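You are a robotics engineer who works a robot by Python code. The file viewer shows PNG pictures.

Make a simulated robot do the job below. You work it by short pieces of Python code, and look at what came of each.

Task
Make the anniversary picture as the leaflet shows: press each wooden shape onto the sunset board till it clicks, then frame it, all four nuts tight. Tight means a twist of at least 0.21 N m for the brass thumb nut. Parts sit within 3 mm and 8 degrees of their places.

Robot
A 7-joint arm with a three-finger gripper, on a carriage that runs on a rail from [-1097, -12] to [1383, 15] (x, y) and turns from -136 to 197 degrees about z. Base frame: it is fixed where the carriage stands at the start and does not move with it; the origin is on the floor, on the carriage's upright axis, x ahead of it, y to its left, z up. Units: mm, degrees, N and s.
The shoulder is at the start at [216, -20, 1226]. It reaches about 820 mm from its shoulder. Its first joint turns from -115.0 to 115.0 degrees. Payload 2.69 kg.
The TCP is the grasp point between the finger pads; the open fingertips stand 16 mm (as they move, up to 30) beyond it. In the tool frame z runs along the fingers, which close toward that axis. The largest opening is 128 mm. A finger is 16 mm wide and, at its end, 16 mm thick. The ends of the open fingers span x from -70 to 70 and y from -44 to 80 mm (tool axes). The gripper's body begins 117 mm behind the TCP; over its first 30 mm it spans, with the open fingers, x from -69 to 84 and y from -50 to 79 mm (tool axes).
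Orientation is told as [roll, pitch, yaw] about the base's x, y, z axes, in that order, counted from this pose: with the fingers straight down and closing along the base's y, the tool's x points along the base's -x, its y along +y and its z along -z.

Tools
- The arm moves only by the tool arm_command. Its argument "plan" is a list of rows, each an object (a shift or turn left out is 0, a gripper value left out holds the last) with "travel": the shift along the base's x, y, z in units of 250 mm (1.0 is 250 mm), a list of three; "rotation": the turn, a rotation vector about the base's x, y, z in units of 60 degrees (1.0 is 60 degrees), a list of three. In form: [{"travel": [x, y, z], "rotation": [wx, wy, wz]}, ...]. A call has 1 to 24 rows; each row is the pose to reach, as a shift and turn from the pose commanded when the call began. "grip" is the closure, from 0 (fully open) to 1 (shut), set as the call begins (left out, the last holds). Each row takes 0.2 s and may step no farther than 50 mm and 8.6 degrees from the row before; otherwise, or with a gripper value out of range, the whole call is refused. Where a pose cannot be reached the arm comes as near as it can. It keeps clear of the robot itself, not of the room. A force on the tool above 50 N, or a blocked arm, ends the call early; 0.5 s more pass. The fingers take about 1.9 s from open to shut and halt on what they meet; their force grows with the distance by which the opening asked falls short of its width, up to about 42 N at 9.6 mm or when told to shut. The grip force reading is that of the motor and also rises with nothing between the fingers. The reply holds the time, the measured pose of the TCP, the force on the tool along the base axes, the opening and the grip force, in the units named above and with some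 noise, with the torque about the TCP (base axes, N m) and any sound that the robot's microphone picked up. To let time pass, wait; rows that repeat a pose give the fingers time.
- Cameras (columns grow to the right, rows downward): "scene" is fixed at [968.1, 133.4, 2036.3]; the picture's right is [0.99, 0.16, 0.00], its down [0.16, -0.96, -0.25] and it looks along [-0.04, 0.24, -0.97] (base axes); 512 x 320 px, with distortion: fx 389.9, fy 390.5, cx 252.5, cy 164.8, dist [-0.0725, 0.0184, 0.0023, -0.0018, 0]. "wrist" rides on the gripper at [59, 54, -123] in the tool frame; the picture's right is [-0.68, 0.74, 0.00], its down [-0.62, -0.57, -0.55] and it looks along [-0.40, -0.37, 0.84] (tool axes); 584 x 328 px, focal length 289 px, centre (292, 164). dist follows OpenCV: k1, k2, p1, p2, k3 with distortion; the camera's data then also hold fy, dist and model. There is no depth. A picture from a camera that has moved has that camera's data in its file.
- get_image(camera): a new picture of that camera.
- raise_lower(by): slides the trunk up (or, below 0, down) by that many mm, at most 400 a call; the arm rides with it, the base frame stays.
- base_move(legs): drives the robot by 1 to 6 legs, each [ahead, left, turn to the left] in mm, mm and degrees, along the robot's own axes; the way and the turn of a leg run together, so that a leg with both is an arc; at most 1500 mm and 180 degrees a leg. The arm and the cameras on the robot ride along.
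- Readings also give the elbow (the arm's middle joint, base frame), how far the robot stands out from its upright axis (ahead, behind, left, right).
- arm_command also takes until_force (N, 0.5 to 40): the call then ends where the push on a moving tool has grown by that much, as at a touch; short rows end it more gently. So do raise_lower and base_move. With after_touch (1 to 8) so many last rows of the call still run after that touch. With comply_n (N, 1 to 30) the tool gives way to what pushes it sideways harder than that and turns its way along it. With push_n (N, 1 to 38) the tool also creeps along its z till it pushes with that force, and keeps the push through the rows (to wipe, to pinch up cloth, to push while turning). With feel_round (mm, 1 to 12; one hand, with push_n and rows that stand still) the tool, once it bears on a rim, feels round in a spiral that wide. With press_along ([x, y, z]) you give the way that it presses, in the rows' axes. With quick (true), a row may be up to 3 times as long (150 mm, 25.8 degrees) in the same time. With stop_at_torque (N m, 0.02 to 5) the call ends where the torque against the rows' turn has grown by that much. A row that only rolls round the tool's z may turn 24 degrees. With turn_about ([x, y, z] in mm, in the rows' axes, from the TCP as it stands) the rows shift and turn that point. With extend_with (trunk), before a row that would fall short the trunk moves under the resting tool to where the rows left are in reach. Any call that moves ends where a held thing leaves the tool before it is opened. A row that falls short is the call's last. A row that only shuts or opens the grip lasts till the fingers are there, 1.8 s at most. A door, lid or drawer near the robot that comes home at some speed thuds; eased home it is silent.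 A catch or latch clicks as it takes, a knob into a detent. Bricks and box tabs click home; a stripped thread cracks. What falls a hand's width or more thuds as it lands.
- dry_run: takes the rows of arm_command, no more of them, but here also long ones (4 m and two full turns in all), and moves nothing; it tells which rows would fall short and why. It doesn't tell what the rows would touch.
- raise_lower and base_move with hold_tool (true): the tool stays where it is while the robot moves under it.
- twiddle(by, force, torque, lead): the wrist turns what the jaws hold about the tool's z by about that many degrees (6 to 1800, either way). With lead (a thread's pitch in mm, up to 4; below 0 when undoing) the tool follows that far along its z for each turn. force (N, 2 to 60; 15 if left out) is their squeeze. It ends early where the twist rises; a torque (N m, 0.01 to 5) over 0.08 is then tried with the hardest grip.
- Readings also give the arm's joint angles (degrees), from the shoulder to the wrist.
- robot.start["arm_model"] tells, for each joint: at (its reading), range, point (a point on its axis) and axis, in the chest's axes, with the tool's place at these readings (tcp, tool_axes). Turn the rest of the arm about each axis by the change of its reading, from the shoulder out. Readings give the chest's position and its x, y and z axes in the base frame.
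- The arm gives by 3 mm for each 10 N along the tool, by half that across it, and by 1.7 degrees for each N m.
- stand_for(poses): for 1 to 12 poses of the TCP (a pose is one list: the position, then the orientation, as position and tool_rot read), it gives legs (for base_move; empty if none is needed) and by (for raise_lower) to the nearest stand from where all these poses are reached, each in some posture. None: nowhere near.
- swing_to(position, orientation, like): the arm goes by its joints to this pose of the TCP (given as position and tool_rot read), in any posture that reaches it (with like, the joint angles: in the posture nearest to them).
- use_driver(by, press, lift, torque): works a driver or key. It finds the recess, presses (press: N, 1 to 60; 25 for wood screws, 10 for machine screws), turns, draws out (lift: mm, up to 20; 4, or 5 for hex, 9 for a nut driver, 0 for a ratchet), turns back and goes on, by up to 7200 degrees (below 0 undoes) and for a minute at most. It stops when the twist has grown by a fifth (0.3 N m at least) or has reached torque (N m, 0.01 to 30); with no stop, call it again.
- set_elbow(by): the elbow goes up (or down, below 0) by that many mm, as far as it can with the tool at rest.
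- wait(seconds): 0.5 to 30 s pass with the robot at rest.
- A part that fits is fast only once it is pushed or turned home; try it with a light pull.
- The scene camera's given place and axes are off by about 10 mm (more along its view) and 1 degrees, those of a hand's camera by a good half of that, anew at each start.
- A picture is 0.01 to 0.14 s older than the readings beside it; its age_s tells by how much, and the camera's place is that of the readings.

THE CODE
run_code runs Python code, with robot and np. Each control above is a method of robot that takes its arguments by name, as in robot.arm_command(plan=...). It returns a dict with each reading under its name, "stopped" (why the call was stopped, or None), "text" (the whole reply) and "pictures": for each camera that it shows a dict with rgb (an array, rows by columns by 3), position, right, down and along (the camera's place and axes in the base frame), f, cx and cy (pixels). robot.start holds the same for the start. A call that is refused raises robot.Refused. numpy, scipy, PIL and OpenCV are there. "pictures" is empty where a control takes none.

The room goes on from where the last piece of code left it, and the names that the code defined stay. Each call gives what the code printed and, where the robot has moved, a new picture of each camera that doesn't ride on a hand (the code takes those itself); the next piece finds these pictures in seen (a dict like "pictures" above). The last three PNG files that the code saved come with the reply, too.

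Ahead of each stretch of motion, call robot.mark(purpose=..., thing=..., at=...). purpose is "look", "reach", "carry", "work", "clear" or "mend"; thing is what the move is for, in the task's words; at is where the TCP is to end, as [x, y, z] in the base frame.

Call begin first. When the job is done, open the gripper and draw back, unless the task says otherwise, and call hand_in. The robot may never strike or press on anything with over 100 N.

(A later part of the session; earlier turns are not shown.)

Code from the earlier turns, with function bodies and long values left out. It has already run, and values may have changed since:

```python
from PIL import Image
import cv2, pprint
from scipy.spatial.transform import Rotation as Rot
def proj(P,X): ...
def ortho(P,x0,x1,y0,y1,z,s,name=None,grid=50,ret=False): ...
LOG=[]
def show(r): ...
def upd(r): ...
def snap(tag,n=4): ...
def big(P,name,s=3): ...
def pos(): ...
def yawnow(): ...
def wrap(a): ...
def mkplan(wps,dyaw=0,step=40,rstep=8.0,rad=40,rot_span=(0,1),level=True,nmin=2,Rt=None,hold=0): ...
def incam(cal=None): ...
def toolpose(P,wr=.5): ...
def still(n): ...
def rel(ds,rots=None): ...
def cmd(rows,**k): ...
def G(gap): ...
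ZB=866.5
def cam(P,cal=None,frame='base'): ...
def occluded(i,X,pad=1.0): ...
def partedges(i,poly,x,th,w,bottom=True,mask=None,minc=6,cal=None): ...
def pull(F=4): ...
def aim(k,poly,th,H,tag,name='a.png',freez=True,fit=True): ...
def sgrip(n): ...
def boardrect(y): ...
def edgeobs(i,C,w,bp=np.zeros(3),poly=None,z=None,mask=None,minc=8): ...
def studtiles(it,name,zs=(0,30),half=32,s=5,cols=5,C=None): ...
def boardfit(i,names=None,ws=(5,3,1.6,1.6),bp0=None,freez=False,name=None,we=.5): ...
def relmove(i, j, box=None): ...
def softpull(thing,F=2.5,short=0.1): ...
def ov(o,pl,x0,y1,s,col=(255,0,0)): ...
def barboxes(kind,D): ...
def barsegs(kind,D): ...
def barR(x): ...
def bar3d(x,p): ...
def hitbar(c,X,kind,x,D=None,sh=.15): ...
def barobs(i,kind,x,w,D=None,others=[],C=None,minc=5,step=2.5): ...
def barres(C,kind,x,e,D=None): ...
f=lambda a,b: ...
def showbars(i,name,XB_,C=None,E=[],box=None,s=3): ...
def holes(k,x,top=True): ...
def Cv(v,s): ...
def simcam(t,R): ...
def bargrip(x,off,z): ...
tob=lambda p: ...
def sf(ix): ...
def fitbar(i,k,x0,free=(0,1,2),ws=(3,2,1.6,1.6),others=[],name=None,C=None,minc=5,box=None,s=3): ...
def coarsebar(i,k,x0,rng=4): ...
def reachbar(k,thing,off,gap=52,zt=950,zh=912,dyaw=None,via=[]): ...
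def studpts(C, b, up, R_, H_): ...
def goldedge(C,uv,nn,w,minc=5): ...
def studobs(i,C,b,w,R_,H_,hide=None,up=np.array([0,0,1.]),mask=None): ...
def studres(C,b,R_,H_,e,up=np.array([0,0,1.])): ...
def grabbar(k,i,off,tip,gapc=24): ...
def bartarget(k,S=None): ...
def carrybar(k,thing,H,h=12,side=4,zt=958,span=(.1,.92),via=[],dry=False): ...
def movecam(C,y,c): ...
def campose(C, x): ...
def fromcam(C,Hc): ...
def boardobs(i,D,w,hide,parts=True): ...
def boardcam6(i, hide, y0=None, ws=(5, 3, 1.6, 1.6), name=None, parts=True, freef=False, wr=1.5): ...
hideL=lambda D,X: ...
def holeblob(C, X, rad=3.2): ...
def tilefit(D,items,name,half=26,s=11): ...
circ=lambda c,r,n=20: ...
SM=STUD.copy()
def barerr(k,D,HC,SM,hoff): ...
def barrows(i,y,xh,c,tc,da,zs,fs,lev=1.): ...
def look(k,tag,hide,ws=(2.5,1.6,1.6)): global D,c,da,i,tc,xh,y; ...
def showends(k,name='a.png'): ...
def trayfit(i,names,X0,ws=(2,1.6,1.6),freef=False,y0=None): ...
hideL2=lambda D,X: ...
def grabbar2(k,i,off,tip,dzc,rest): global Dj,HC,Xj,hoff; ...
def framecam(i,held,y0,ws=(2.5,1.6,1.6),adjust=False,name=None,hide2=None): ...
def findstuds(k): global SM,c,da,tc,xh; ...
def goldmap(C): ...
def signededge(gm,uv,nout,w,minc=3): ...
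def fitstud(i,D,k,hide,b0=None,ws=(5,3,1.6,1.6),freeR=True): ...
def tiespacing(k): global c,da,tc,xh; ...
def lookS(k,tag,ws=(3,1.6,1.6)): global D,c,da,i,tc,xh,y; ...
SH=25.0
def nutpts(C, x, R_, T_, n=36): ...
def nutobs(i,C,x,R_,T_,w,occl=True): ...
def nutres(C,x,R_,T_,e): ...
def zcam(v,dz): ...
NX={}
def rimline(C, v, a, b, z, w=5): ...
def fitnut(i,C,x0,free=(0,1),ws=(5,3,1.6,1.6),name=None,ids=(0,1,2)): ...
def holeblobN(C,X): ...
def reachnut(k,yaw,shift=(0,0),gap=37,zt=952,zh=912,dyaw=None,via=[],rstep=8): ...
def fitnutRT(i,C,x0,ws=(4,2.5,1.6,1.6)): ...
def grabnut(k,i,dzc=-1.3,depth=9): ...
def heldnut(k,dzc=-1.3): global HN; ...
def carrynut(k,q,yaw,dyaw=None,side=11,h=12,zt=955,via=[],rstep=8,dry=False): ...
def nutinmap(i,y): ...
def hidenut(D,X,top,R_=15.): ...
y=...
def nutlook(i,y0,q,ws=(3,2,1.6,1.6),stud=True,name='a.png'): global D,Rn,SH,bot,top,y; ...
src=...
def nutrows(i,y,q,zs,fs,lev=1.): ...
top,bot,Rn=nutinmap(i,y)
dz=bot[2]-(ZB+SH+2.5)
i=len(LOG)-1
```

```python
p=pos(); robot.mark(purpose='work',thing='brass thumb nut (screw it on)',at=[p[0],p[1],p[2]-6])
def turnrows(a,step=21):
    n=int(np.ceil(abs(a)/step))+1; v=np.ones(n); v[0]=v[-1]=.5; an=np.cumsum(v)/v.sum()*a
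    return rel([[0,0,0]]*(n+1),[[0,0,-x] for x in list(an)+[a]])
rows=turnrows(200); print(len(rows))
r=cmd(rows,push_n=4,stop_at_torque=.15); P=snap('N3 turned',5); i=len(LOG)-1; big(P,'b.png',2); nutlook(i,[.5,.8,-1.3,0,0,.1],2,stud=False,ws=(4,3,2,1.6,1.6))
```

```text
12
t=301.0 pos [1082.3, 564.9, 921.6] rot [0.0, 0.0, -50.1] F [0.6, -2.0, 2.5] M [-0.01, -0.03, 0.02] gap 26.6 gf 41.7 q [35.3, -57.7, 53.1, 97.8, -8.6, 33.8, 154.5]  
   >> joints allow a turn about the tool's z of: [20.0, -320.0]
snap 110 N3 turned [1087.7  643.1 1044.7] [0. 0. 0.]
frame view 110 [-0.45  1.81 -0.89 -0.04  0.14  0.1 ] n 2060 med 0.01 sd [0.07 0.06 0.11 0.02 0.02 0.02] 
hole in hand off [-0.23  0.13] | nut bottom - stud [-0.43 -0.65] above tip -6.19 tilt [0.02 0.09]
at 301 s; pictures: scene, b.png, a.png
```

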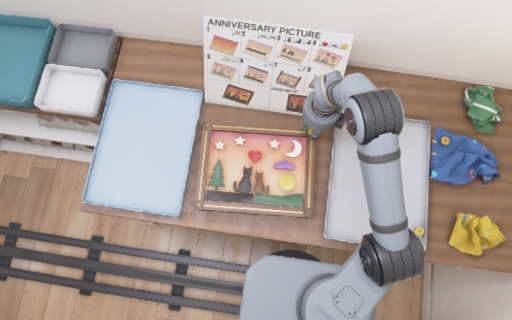

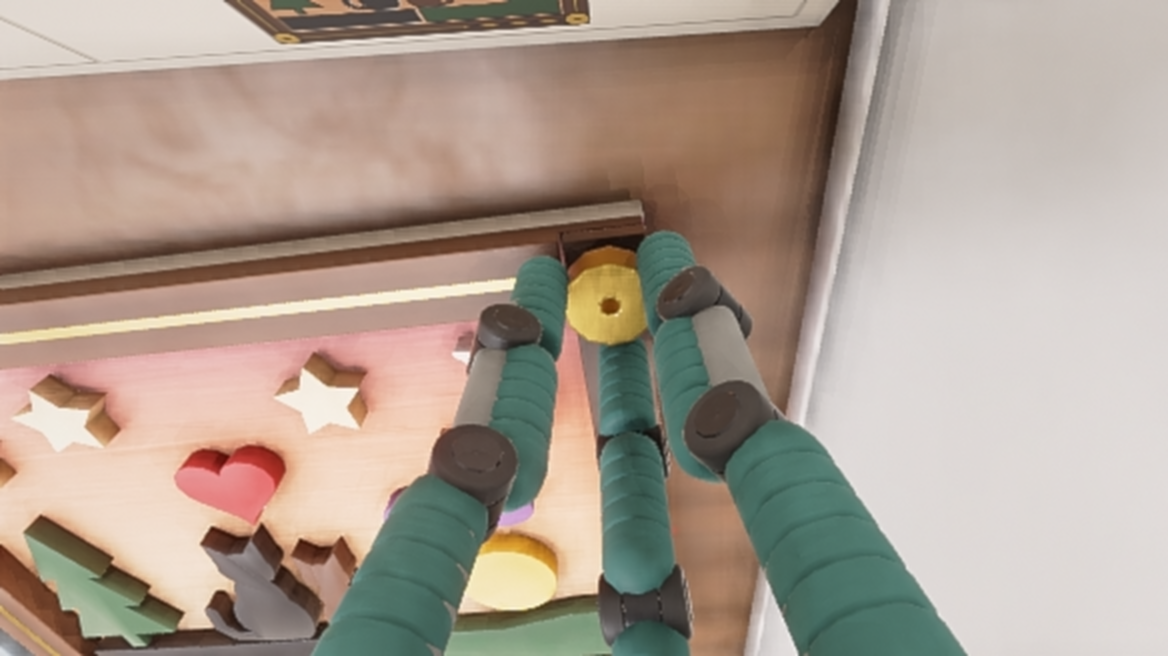

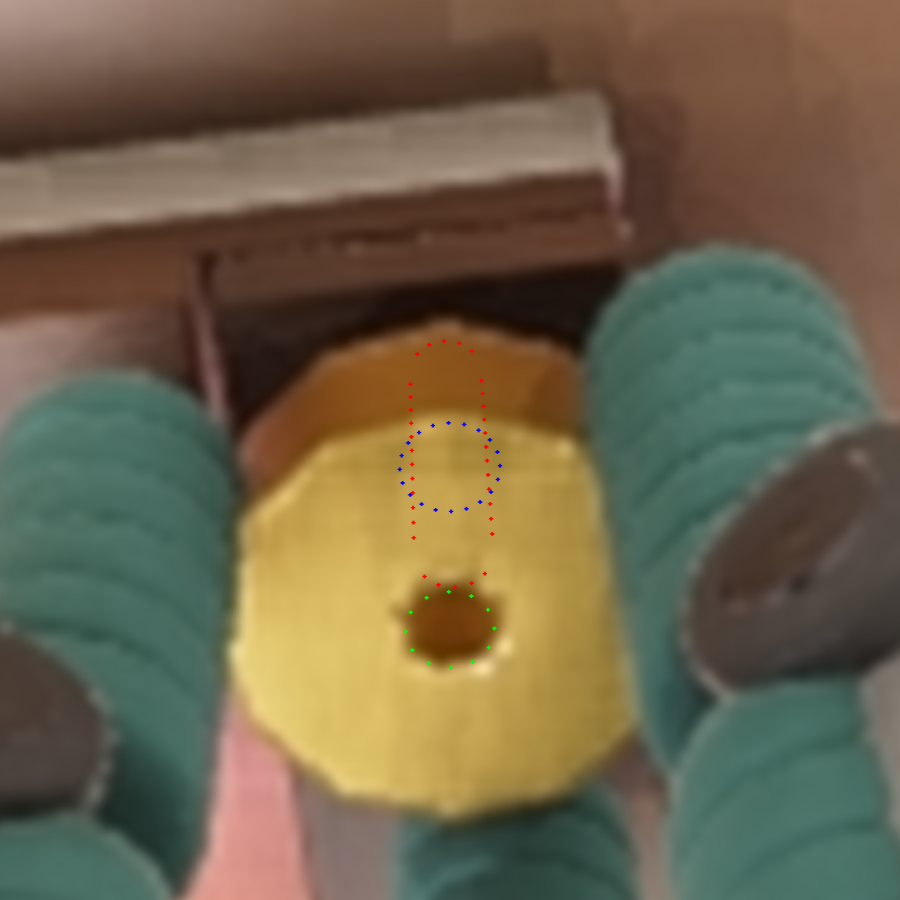

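```python
r=upd(robot.twiddle(by=720,force=15,torque=.29,lead=1.0)); show(r)
P=snap('N3 twiddled',5); i=len(LOG)-1; big(P,'b.png',2)
```

```text
t=346.0 pos [1083.6, 565.0, 919.2] rot [0.0, -0.6, -50.7] F [0.2, 0.0, 0.3] M [0.0, 0.02, 0.01] gap 40.4 gf 0.1 q [2.4, -13.9, 48.1, 113.3, -6.6, 22.1, 148.4]  
   >> mean force: [0.23, -0.66, -0.11]
   >> fingers rolled: 720.0
   >> strokes: 5
snap 111 N3 twiddled [1087.5  644.6 1042.7] [0. 0. 0.]
at 346 s; pictures: scene, b.png
```

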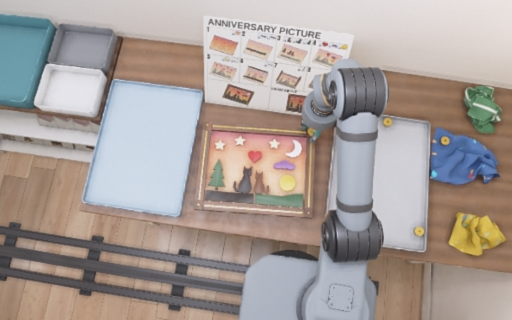

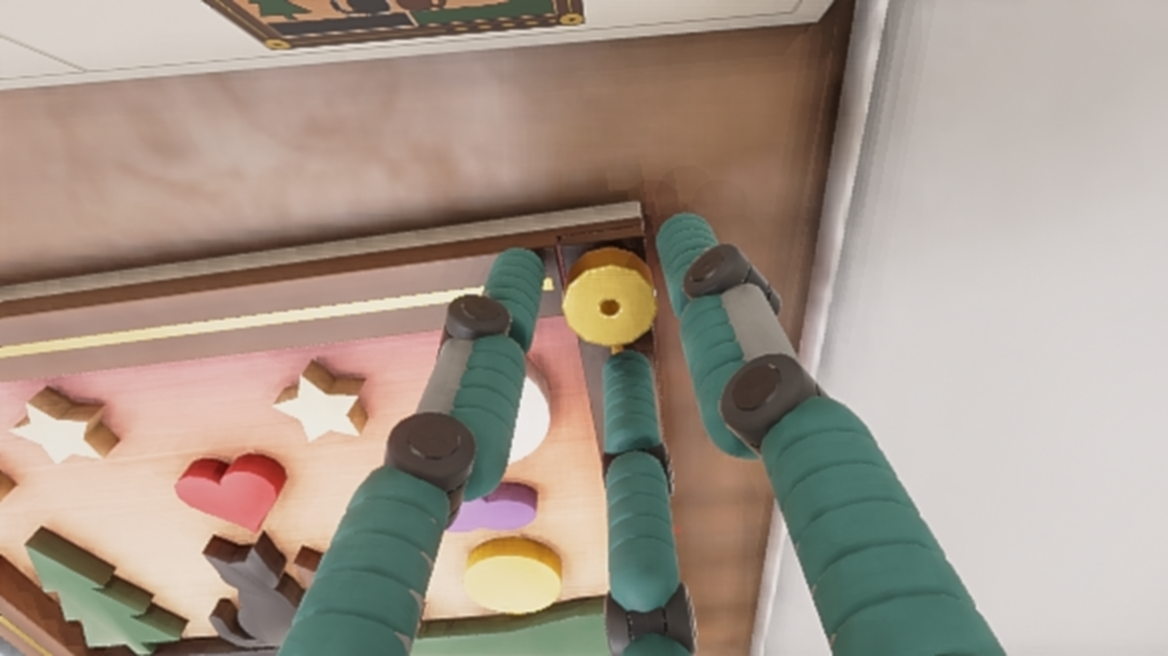

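```python
def nutheight(i,q,y0,z0,ws=(3,2,1.6,1.6),name=None):
    t0=np.r_[SM[q],z0]
    D,y=framecam(i,None,y0,ws=ws,hide2=lambda D,X:hidenut(D,X,t0),wr=6,wz=.6)
    hb=t0.copy()
    for _ in range(3):
        hb=holeblobN(D,hb); v=hb-D['position']; s=((SM[q]-D['position'][:2])@v[:2])/(v[:2]@v[:2]); hb=D['position']+s*v
    t=toolpose(LOG[i])[0]+y[:3]
    print('nut top above board %.2f'%(hb[2]-ZB),'side',hb[:2]-SM[q],'TCP-stud',t[:2]-SM[q],'tips above bar %.1f'%(t[2]-30-ZB-13.4)); return hb[2]-ZB,D,y
h0,_,_=nutheight(110,2,y,ZB+32); h1,D,y=nutheight(111,2,y,ZB+30); print(h0-h1)
```

```text
frame view 110 [-0.45  1.81 -0.89 -0.04  0.14  0.1 ] n 2060 med 0.01 sd [0.07 0.06 0.11 0.02 0.02 0.02] 
nut top above board 32.90 side [-0.71 -0.  ] TCP-stud [-0.37 -0.86] tips above bar 10.6
frame view 111 [-0.77  1.57 -1.44 -0.02  0.03 -0.05] n 2054 med 0.01 sd [0.06 0.06 0.11 0.02 0.02 0.02] 
nut top above board 31.31 side [-0.38 -0.  ] TCP-stud [-0.36 -0.78] tips above bar 8.1
1.5886842289544347
at 346 s; pictures: none, as the robot has not moved
```

```python
r=upd(robot.twiddle(by=1800,force=15,torque=.29,lead=.8)); show(r)
P=snap('N3 twiddled 2',5); i=len(LOG)-1; big(P,'b.png',2); print(r['text'])
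```

```text
t=395.7 pos [1081.6, 566.4, 917.8] rot [-0.8, 0.4, 100.3] F [-0.2, -0.5, -0.7] M [0.03, 0.01, 0.0] gap 40.4 gf 0.0 q [6.9, -20.8, 48.7, 112.0, -8.2, 22.9, 0.6] STOP the twist at the wrist rose to the torque asked for
   >> mean force: [0.11, -0.04, -0.07]
   >> fingers rolled: 553.0
   >> strokes: 6
   >> stopped: the twist at the wrist rose to the torque asked for
snap 112 N3 twiddled 2 [1037.6  496.9 1040.9] [0. 0. 0.]
time: 395.7
position: [1081.6, 566.4, 917.8]
tool_rot: [-0.8, 0.4, 100.3]
contact_force: [-0.2, -0.5, -0.7]
mean force: [0.11, -0.04, -0.07]
moment: [0.03, 0.01, 0.0]
finger_gap: 40.4
gripper_force: 0.0
joint angles: [6.9, -20.8, 48.7, 112.0, -8.2, 22.9, 0.6]
elbow: [1106.2, 458.5, 1407.9]
trunk travel left (down, up): [-860.0, 130.0]
robot x, y, heading: [1146.2, 12.2, 90.7]
stands out: [619.0, 218.0, 2457.0, 443.0]
chest position: [1148.9, 12.2, 1242.7]
chest axes: [[-0.0116, 0.9999, 0.0], [-0.9999, -0.0116, 0.0], [0.0, 0.0, 1.0]]
fingers rolled: 553.0
strokes: 6
stopped: the twist at the wrist rose to the torque asked for
at 396 s; pictures: scene, b.png
```

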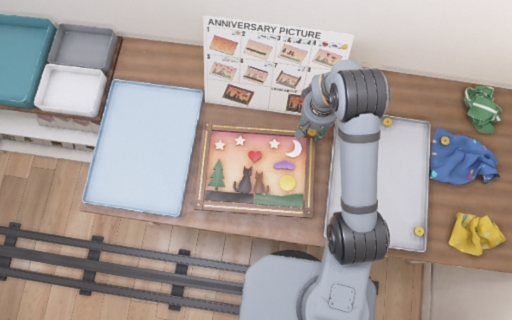

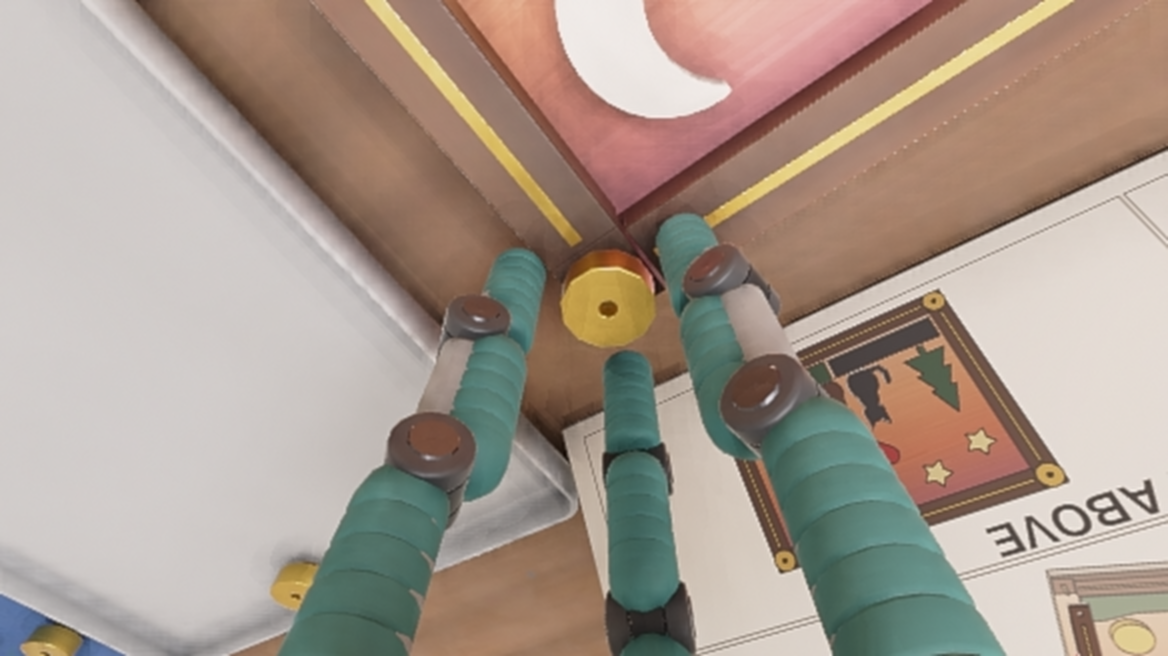

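```python
h2,D,y=nutheight(112,2,[.5,1,-1.3,0,0,.1],ZB+29,ws=(4,3,2,1.6,1.6)); D112=D
for j,yy in ((111,[-0.77,1.57,-1.44,-0.02,0.03,-0.05]),(112,y)):
    Dj_=movecam(cam(j),np.array(yy),toolpose(LOG[j])[0]); x=fitnut(j,Dj_,np.r_[SM[2],ZB+30,0,0],free=(0,1,2),ws=(4,2.5,1.6,1.6)); print(j,x[:2]-SM[2],x[2]-ZB); fitnutRT(j,Dj_,np.r_[SM[2],ZB+(h1 if j==111 else h2),0,0])
T_=[]
for j in (109,110,111,112): T_.append(cv2.resize(LOG[j]['rgb'][100:190,265:345].astype(np.float32),None,fx=5.5,fy=5.5,interpolation=cv2.INTER_LANCZOS4))
Image.fromarray(np.clip(np.hstack(T_),0,255).astype(np.uint8)).save('a.png')
```

```text
frame view 112 [ 1.94  1.32 -2.42  0.04 -0.04  0.06] n 1701 med 0.01 sd [0.1  0.16 0.31 0.05 0.05 0.05] 
nut top above board 29.03 side [-0.2   0.12] TCP-stud [-0.61  1.15] tips above bar 5.5
nut [1083.72  566.05  897.19    0.      0.  ] n [21 16  8] med 0.22 hole off [-0.15 -0.17]
111 [-0.22 -0.24] 30.68812697444787
xy,R,T [1083.73  566.29   13.41   11.74] med 0.21 hole [-0.16 -0.03]
nut [1084.2   567.35  893.73    0.      0.  ] n [21 16  8] med 0.19 hole off [0.12 0.02]
112 [0.25 1.07] 27.229024088501887
xy,R,T [1083.6   566.34   13.42   10.8 ] med 0.19 hole [0.14 0.07]
at 396 s; pictures: a.png
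```

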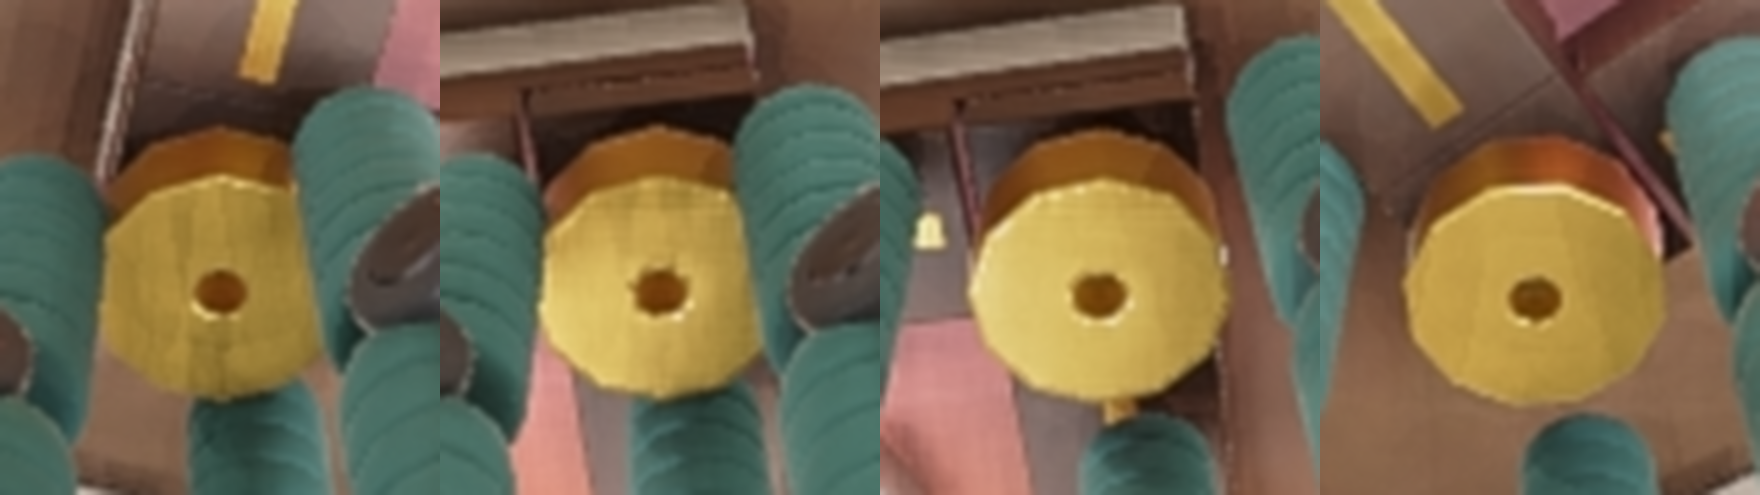

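```python
NX['N2']=np.r_[1448.3,310.8,867.6,0,0]; NX['N1']=np.r_[1328.9,649.2,867.6,0,0]; NX['N4']=np.r_[1518.5,616.3,865.4,0,0]
def reachnut(k,yaw,shift=(0,0),gap=37,zt=955,zh=910,dyaw=None,via=[],rstep=8,dry=False):
    T=NX[k][:2]+shift; p=pos(); dy=wrap(yaw-yawnow()) if dyaw is None else dyaw+wrap(yaw-yawnow()-dyaw)
    u=(T-p[:2])/np.linalg.norm(T-p[:2]); L=np.linalg.norm(T-p[:2])+80
    rows=mkplan([np.r_[p[:2],zt+5]]+via+[np.r_[T-u*8,zt],np.r_[T,zh]],dy,step=46,rad=36,rot_span=(15/L,.96),hold=1,rstep=rstep); txt=robot.dry_run(plan=rows[:24])['text']; print('to',T,yaw,dy,len(rows),txt)
    print([np.round(np.array(r_['travel'])*250).tolist() for r_ in rows[:3]])
    if dry or 'every row' not in txt or len(rows)>24: return None
    robot.mark(purpose='reach',thing='brass thumb nut',at=[T[0],T[1],NX[k][2]+21])
    cmd(rows,grip=G(gap),**(dict(quick=True) if rstep>8.5 else {})); P=snap('above '+k,5); big(P,'b.png',3); return len(LOG)-1
i=reachnut('N2',90.6,shift=(-7,0),gap=39)
if i:
    Ci=zcam(i,-1.3); NX['N2']=fitnut(i,Ci,NX['N2']); c_=NX['N2']; ortho(Ci,c_[0]-45,c_[0]+35,c_[1]-40,c_[1]+40,868,11,'a.png',10)
```

```text
to [1441.3  310.8] 90.6 -9.699999999999989 14 every row is in reach
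[[0.0, 0.0, 18.0], [17.0, -12.0, 41.0], [53.0, -38.0, 41.0]]
t=399.1 pos [1444.2, 308.4, 907.8] rot [0.0, -0.1, 90.4] F [0.3, -0.1, -0.3] M [-0.01, 0.02, -0.01] gap 39.3 gf 0.2 q [86.8, -54.8, 44.3, 134.9, 2.3, 0.8, -34.8]  
   >> joints allow a turn about the tool's z of: [360.0, -300.0]
snap 113 above N2 [1390.2  248.2 1030.7] [0. 0. 0.]
nut [1447.13  311.48  867.6     0.      0.  ] n [22 16  8] med 0.22 hole off [-0.08  0.06]
at 399 s; pictures: scene, b.png, a.png
```

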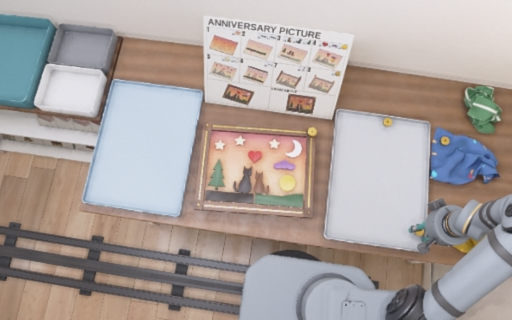

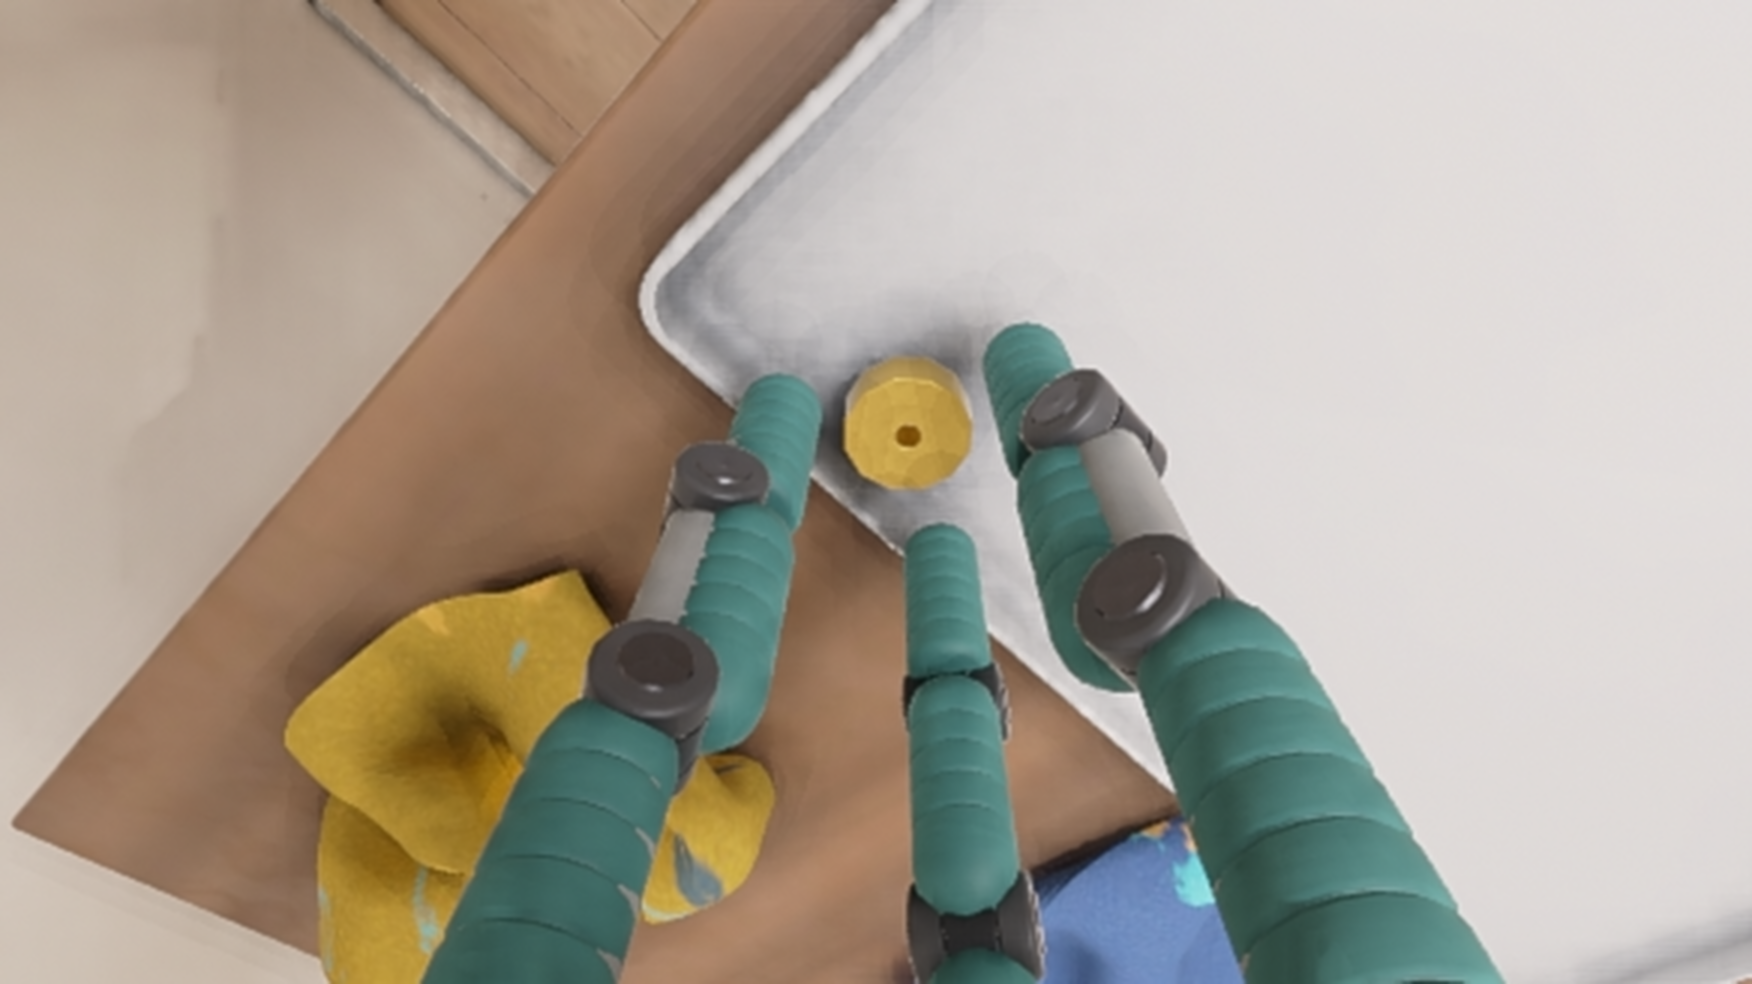

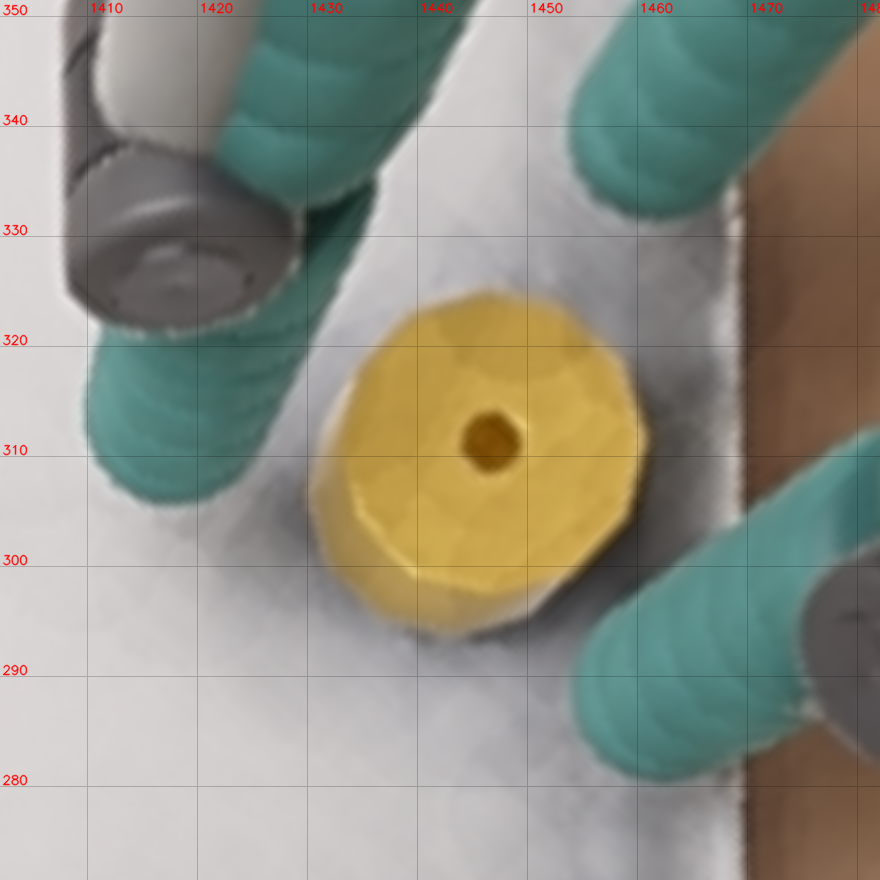

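```python
def grabnut2(k,i,shift,gap=36,dzc=-1.3,depth=9):
    t,R=toolpose(LOG[i]); d=np.r_[NX[k][:2]+shift,NX[k][2]-depth+30-dzc]-t; print(d)
    r=cmd(rel([[d[0]*.7,d[1]*.7,d[2]*.12],[d[0],d[1],d[2]*.28],[d[0],d[1],d[2]*.5],[d[0],d[1],d[2]*.75],d,d]),grip=G(gap),until_force=5)
    if r['stopped']: P=snap('stopped',3); big(P,'a.png',3); return None
    cmd(still(1),grip=G(14))
    P=snap(k+' gripped',5); j=len(LOG)-1; t,R=toolpose(P); C=zcam(j,dzc); big(P,'b.png',3)
    x=fitnut(j,C,np.r_[t[:2]-np.array(shift)*.5,NX[k][2],0,0],ws=(6,4,2,1.6),name='a.png'); hb=holeblobN(C,x[:3])
    h=R.T@(hb-[0,0,dzc]-t); print('nut top centre in hand',h,'world offset',hb[:2]-t[:2]); return h
h=grabnut2('N2',i,(-4,0))
```

```text
[ -0.5    2.37 -17.68]
t=400.7 pos [1441.5, 312.9, 892.1] rot [0.0, 0.0, 90.7] F [-0.6, 0.4, 0.3] M [-0.03, -0.01, -0.02] gap 36.1 gf 0.2 q [87.9, -56.8, 48.1, 132.8, 2.0, -1.1, -32.6]  
   >> joints allow a turn about the tool's z of: [360.0, -300.0]
t=402.0 pos [1441.4, 313.0, 892.0] rot [0.0, 0.0, 90.7] F [-0.3, -0.3, -1.1] M [0.0, 0.0, 0.02] gap 25.4 gf 42.1 q [87.9, -56.8, 48.1, 132.8, 2.0, -1.1, -32.6]  
   >> mean force: [0.03, -0.12, 0.19]
   >> joints allow a turn about the tool's z of: [360.0, -300.0]
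snap 114 N2 gripped [1389.4  251.5 1016.1] [0. 0. 0.]
nut [1443.16  313.75  867.6     0.      0.  ] n [4 9 0] med 0.13 hole off [ 0.29 -0.17]
nut top centre in hand [-0.51 -1.6  23.48] world offset [1.59 0.55]
at 402 s; pictures: scene, b.png, a.png
```

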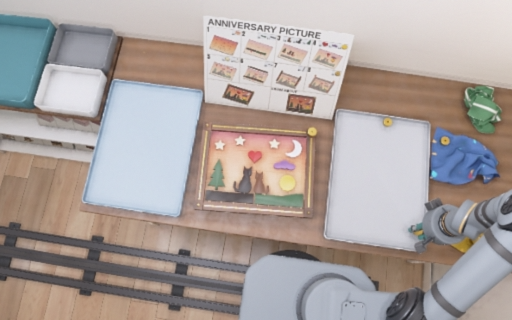

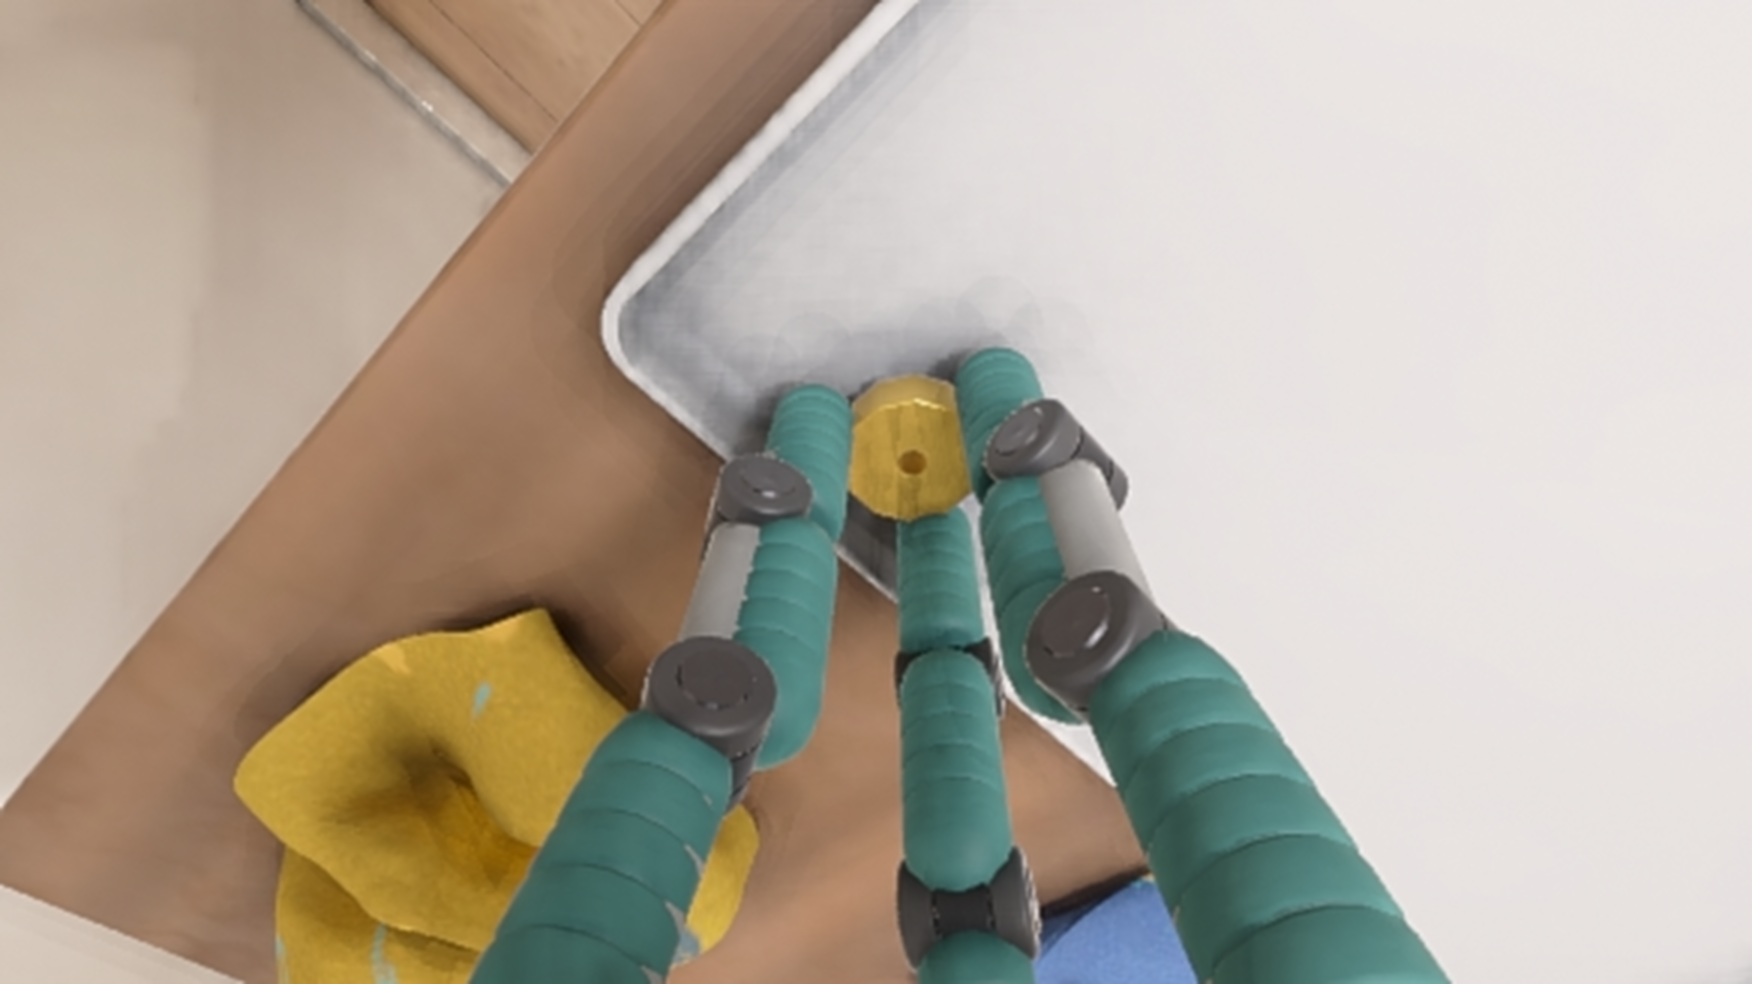

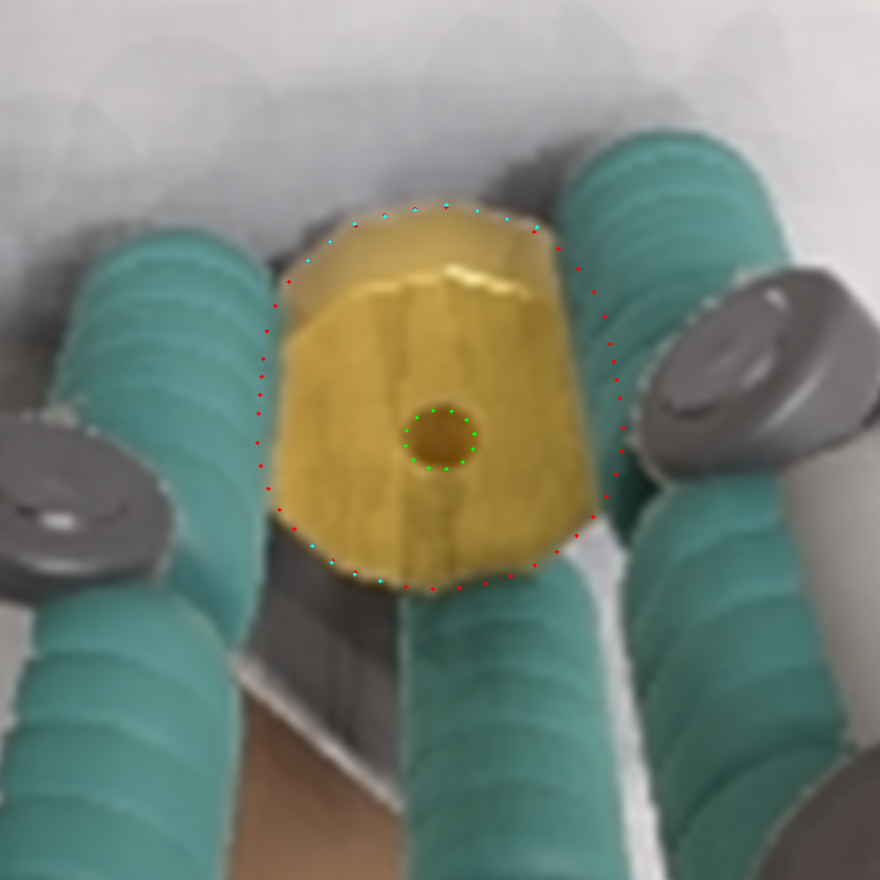

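```python
def holeray(i,zguess=22.):
    C=cam(i,frame='tool'); 
    # hole centre in the tool frame, on the plane z=zguess
    uv0=proj(C,[0,0,zguess])[0]; Cw=cam(i); t,R=toolpose(LOG[i]); hb=holeblobN(Cw,t+R@np.array([0,0,zguess])); hb=holeblobN(Cw,hb); h=R.T@(hb-t); c=incam()[0]; h=c+(h-c)*(zguess-c[2])/(h[2]-c[2]); return h
print(holeray(106),holeray(109),holeray(114))
HN=holeray(114,22.2)
i=carrynut('N2',0,205,dyaw=115,via=[[1150,330,955]])
if i:
    print(holeray(i,22.2)); HN=holeray(i,22.2); nutlook(i,[.8,.8,-1.3,0,0,.1],0,ws=(4,3,2,1.6,1.6))
```

```text
[ 0.07  0.   22.  ] [ 0.17 -0.04 22.  ] [ 0.23 -1.04 22.  ]
to [764.59 290.79 940.3 ] 205 114.30000000000001 20 every row is in reach
t=406.2 pos [764.0, 290.8, 940.0] rot [-0.1, 0.0, -155.1] F [0.1, -0.2, -0.7] M [-0.02, -0.03, 0.0] gap 26.3 gf 41.6 q [16.5, -97.0, 55.2, 84.6, -12.3, 46.7, -45.8]  
   >> joints allow a turn about the tool's z of: [230.0, -130.0]
snap 115 N2 over stud [ 840.2  265.4 1064.8] [0. 0. 0.]
[-0.4   0.27 22.2 ]
frame view 115 [ 1.51  1.57 -1.35  0.03  0.01  0.1 ] n 1910 med 0.00 sd [0.08 0.06 0.16 0.03 0.05 0.02] 
stud 0 [775.13 287.67   2.63] off [-0.01  0.21] n [8 0 5] med 0.04
moved [-0.81  0.1 ]
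hole in hand off [-0.01 -0.08] | nut bottom - stud [-10.56   3.13] above tip 12.29 tilt [0.04 0.01]
at 406 s; pictures: scene, b.png, a.png
```

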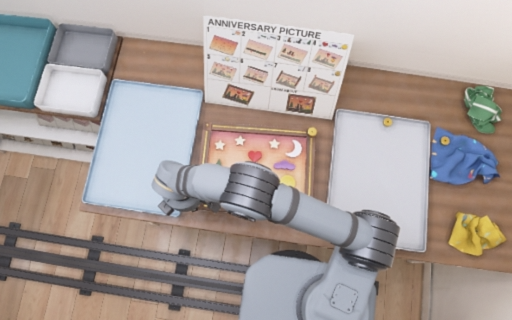

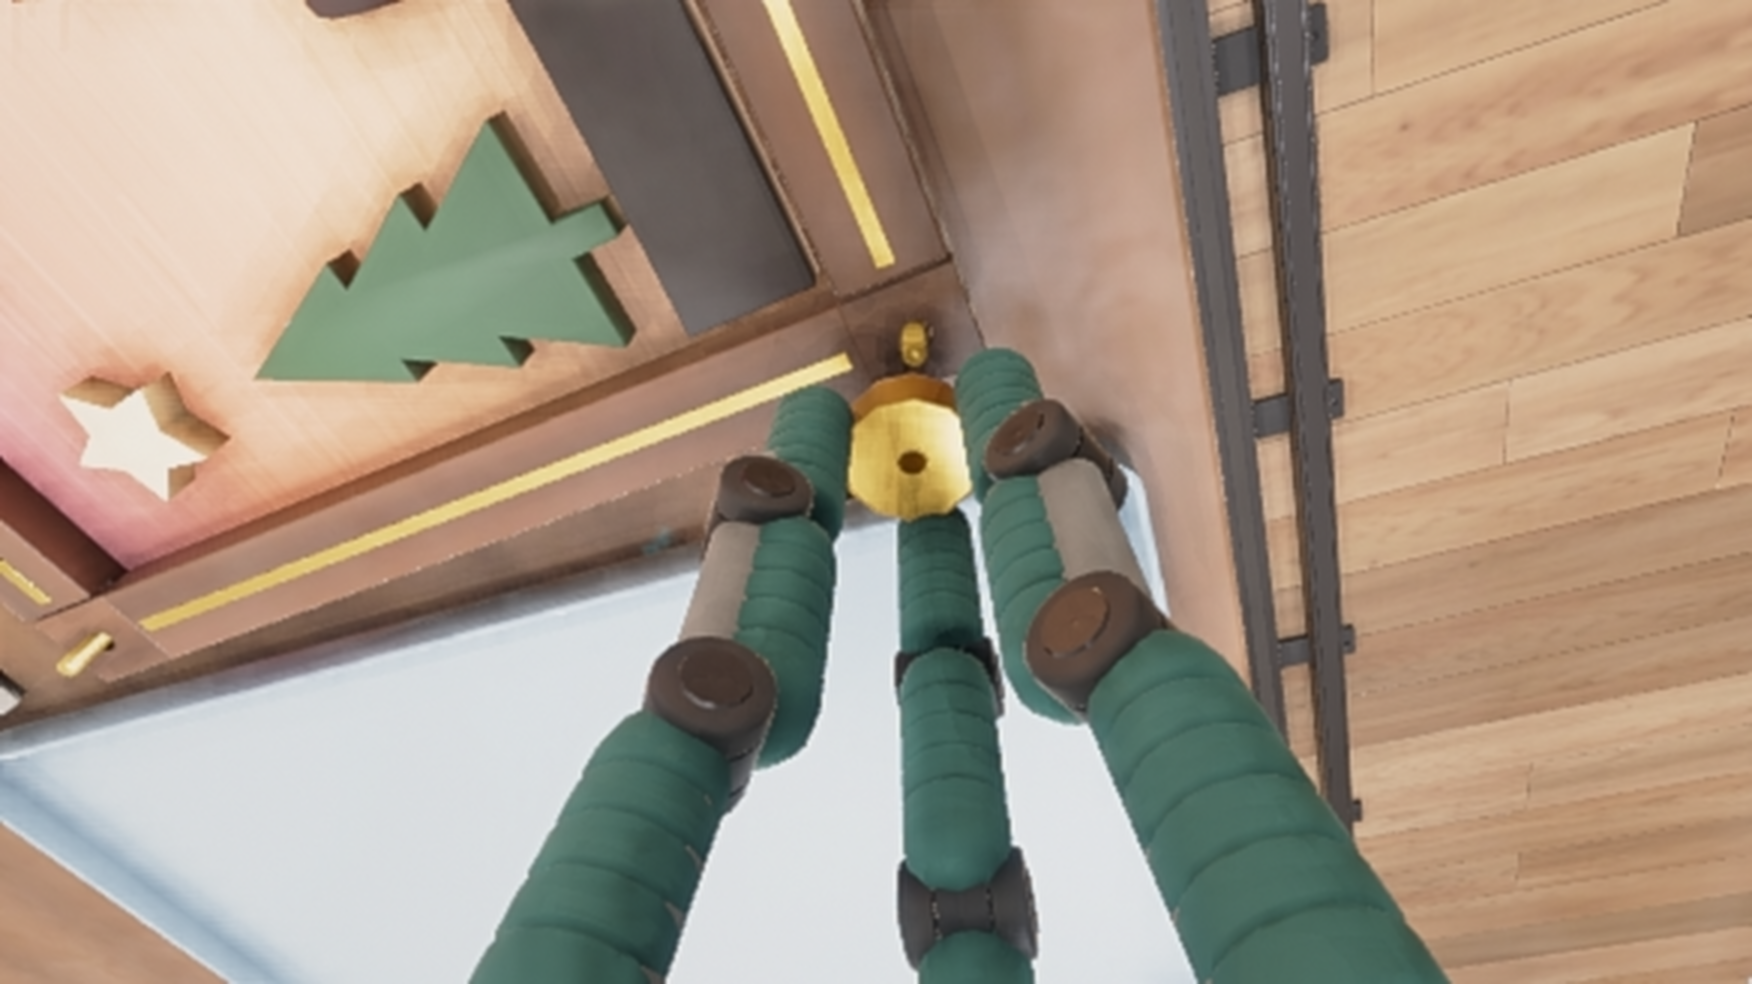

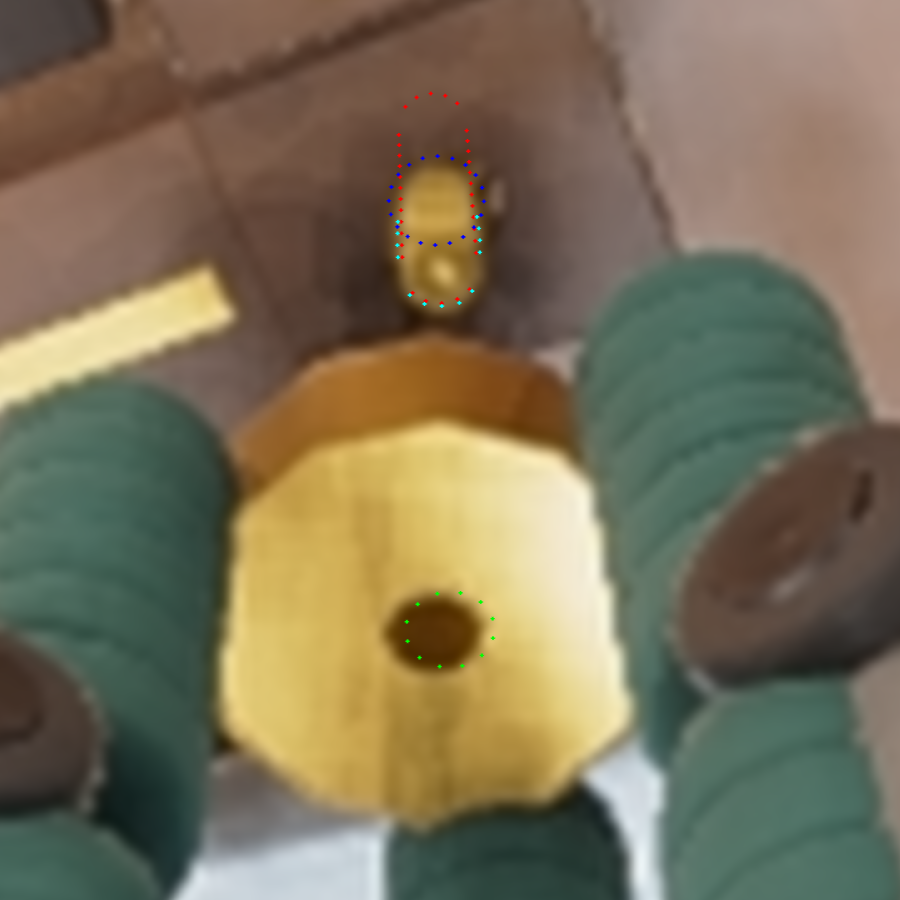

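```python
def holeblobN(C,X):
    s=10; raw,_=ortho(C,X[0]-6,X[0]+6,X[1]-6,X[1]+6,X[2],s,None,0,ret=True); g=raw[...,:2].astype(float).mean(2); yy,xx=np.mgrid[:g.shape[0],:g.shape[1]]; px=xx/s-6; py=6-yy/s; rr=np.hypot(px,py)
    bg=np.percentile(g[(rr>4.6)&(rr<5.8)],30); lo=np.percentile(g[rr<3.5],10); wgt=np.clip((bg-g)/(bg-lo)*2.5-.75,0,1)*(rr<4.8); return X+[(wgt*px).sum()/max(wgt.sum(),1),(wgt*py).sum()/max(wgt.sum(),1),0]
print([holeray(j) for j in (106,107,108,109,110,114,115)])
b0=np.mean([holeray(j) for j in (106,107,108,109)],0)-[.1,.05,22]; print(b0)
HN=holeray(i,22.)-b0; print(HN); nutlook(i,y,0,stud=False,name=None)
dz=bot[2]-(ZB+SH+2.5)
r=cmd(nutrows(i,y,0,[-dz*.15,-dz*.5,-dz*.85,-dz,-dz],[.45,.9,1,1,1],lev=.5)); P=snap('N2 close',5); i=len(LOG)-1; nutlook(i,y,0,stud=False)
```

```text
[array([ 0.26,  0.46, 22.  ]), array([ 0.25,  0.5 , 22.  ]), array([ 0.24,  0.51, 22.  ]), array([ 0.24,  0.5 , 22.  ]), array([ 0.35,  0.43, 22.  ]), array([ 0.03, -0.55, 22.  ]), array([ 0.11, -0.6 , 22.  ])]
[0.15 0.44 0.  ]
[-0.04 -1.04 22.  ]
frame view 115 [ 1.51  1.57 -1.35  0.03  0.01  0.1 ] n 1910 med 0.00 sd [0.08 0.06 0.16 0.03 0.05 0.02] 
hole in hand off [ 0.32 -0.34] | nut bottom - stud [-10.79   4.47] above tip 12.50 tilt [0.04 0.01]
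t=407.3 pos [774.6, 285.9, 930.9] rot [-0.1, 0.0, -155.2] F [-0.2, 0.8, -0.2] M [-0.01, 0.0, 0.02] gap 26.3 gf 41.7 q [18.7, -99.5, 55.5, 86.9, -11.4, 43.7, -44.7]  
   >> joints allow a turn about the tool's z of: [230.0, -130.0]
snap 116 N2 close [ 853.4  259.2 1055.2] [0. 0. 0.]
frame view 116 [ 1.56  1.85 -0.78  0.    0.01  0.12] n 1925 med 0.00 sd [0.08 0.06 0.14 0.03 0.04 0.02] 
hole in hand off [ 0.16 -0.27] | nut bottom - stud [ 1.1  -0.74] above tip 3.76 tilt [0.03 0.04]
at 407 s; pictures: scene, a.png
```

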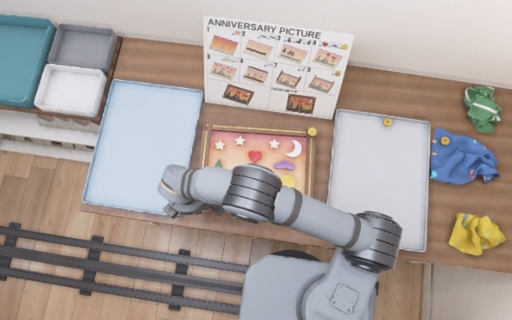

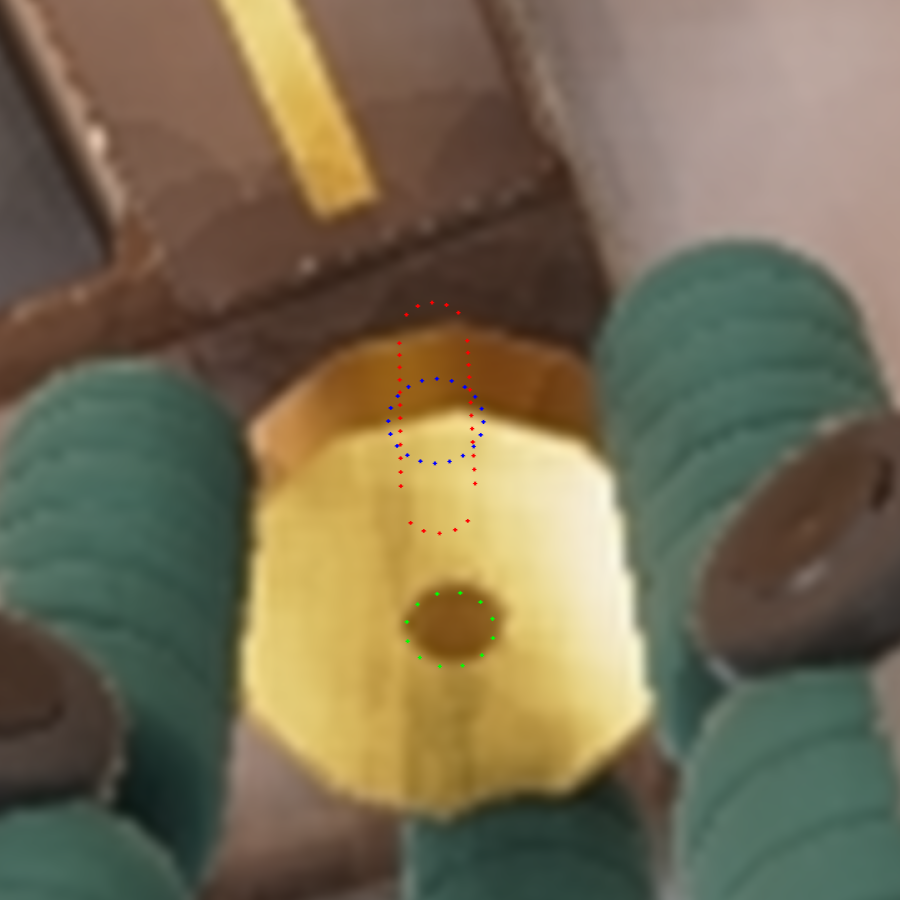

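```python
r=cmd(nutrows(i,y,0,[-1,-2,-3,-4.2,-5.6,-7,-8.5,-10,-11.5,-13],[1]*10,lev=0),until_force=3.5); P=snap('N2 touch',5); i=len(LOG)-1; nutlook(i,y,0,stud=False); print(holeray(i)-b0)
```

```text
t=409.5 pos [775.2, 287.2, 922.1] rot [-0.2, 0.0, -155.1] F [0.1, -1.6, -0.3] M [0.02, 0.01, 0.04] gap 26.3 gf 41.8 q [18.5, -99.2, 56.9, 86.4, -11.1, 42.6, -44.5] STOP stopped in row 8: the force on the tool changed by as much as was asked; the commanded pose now lies on the row's line, as far along as the tool got
   >> joints allow a turn about the tool's z of: [230.0, -130.0]
   >> stopped in row 8: the force on the tool changed by as much as was asked; the commanded pose now lies on the row's line, as far along as the tool got
snap 117 N2 touch [ 851.5  261.4 1045.7] [0. 0. 0.]
frame view 117 [ 1.03  0.99 -0.49  0.01  0.01  0.12] n 1918 med 0.00 sd [0.07 0.07 0.15 0.03 0.05 0.02] 
hole in hand off [ 0.23 -0.32] | nut bottom - stud [-0.11  0.04] above tip -5.11 tilt [0.04 0.07]
[-0.1  -1.09 22.  ]
at 410 s; pictures: scene, a.png
```

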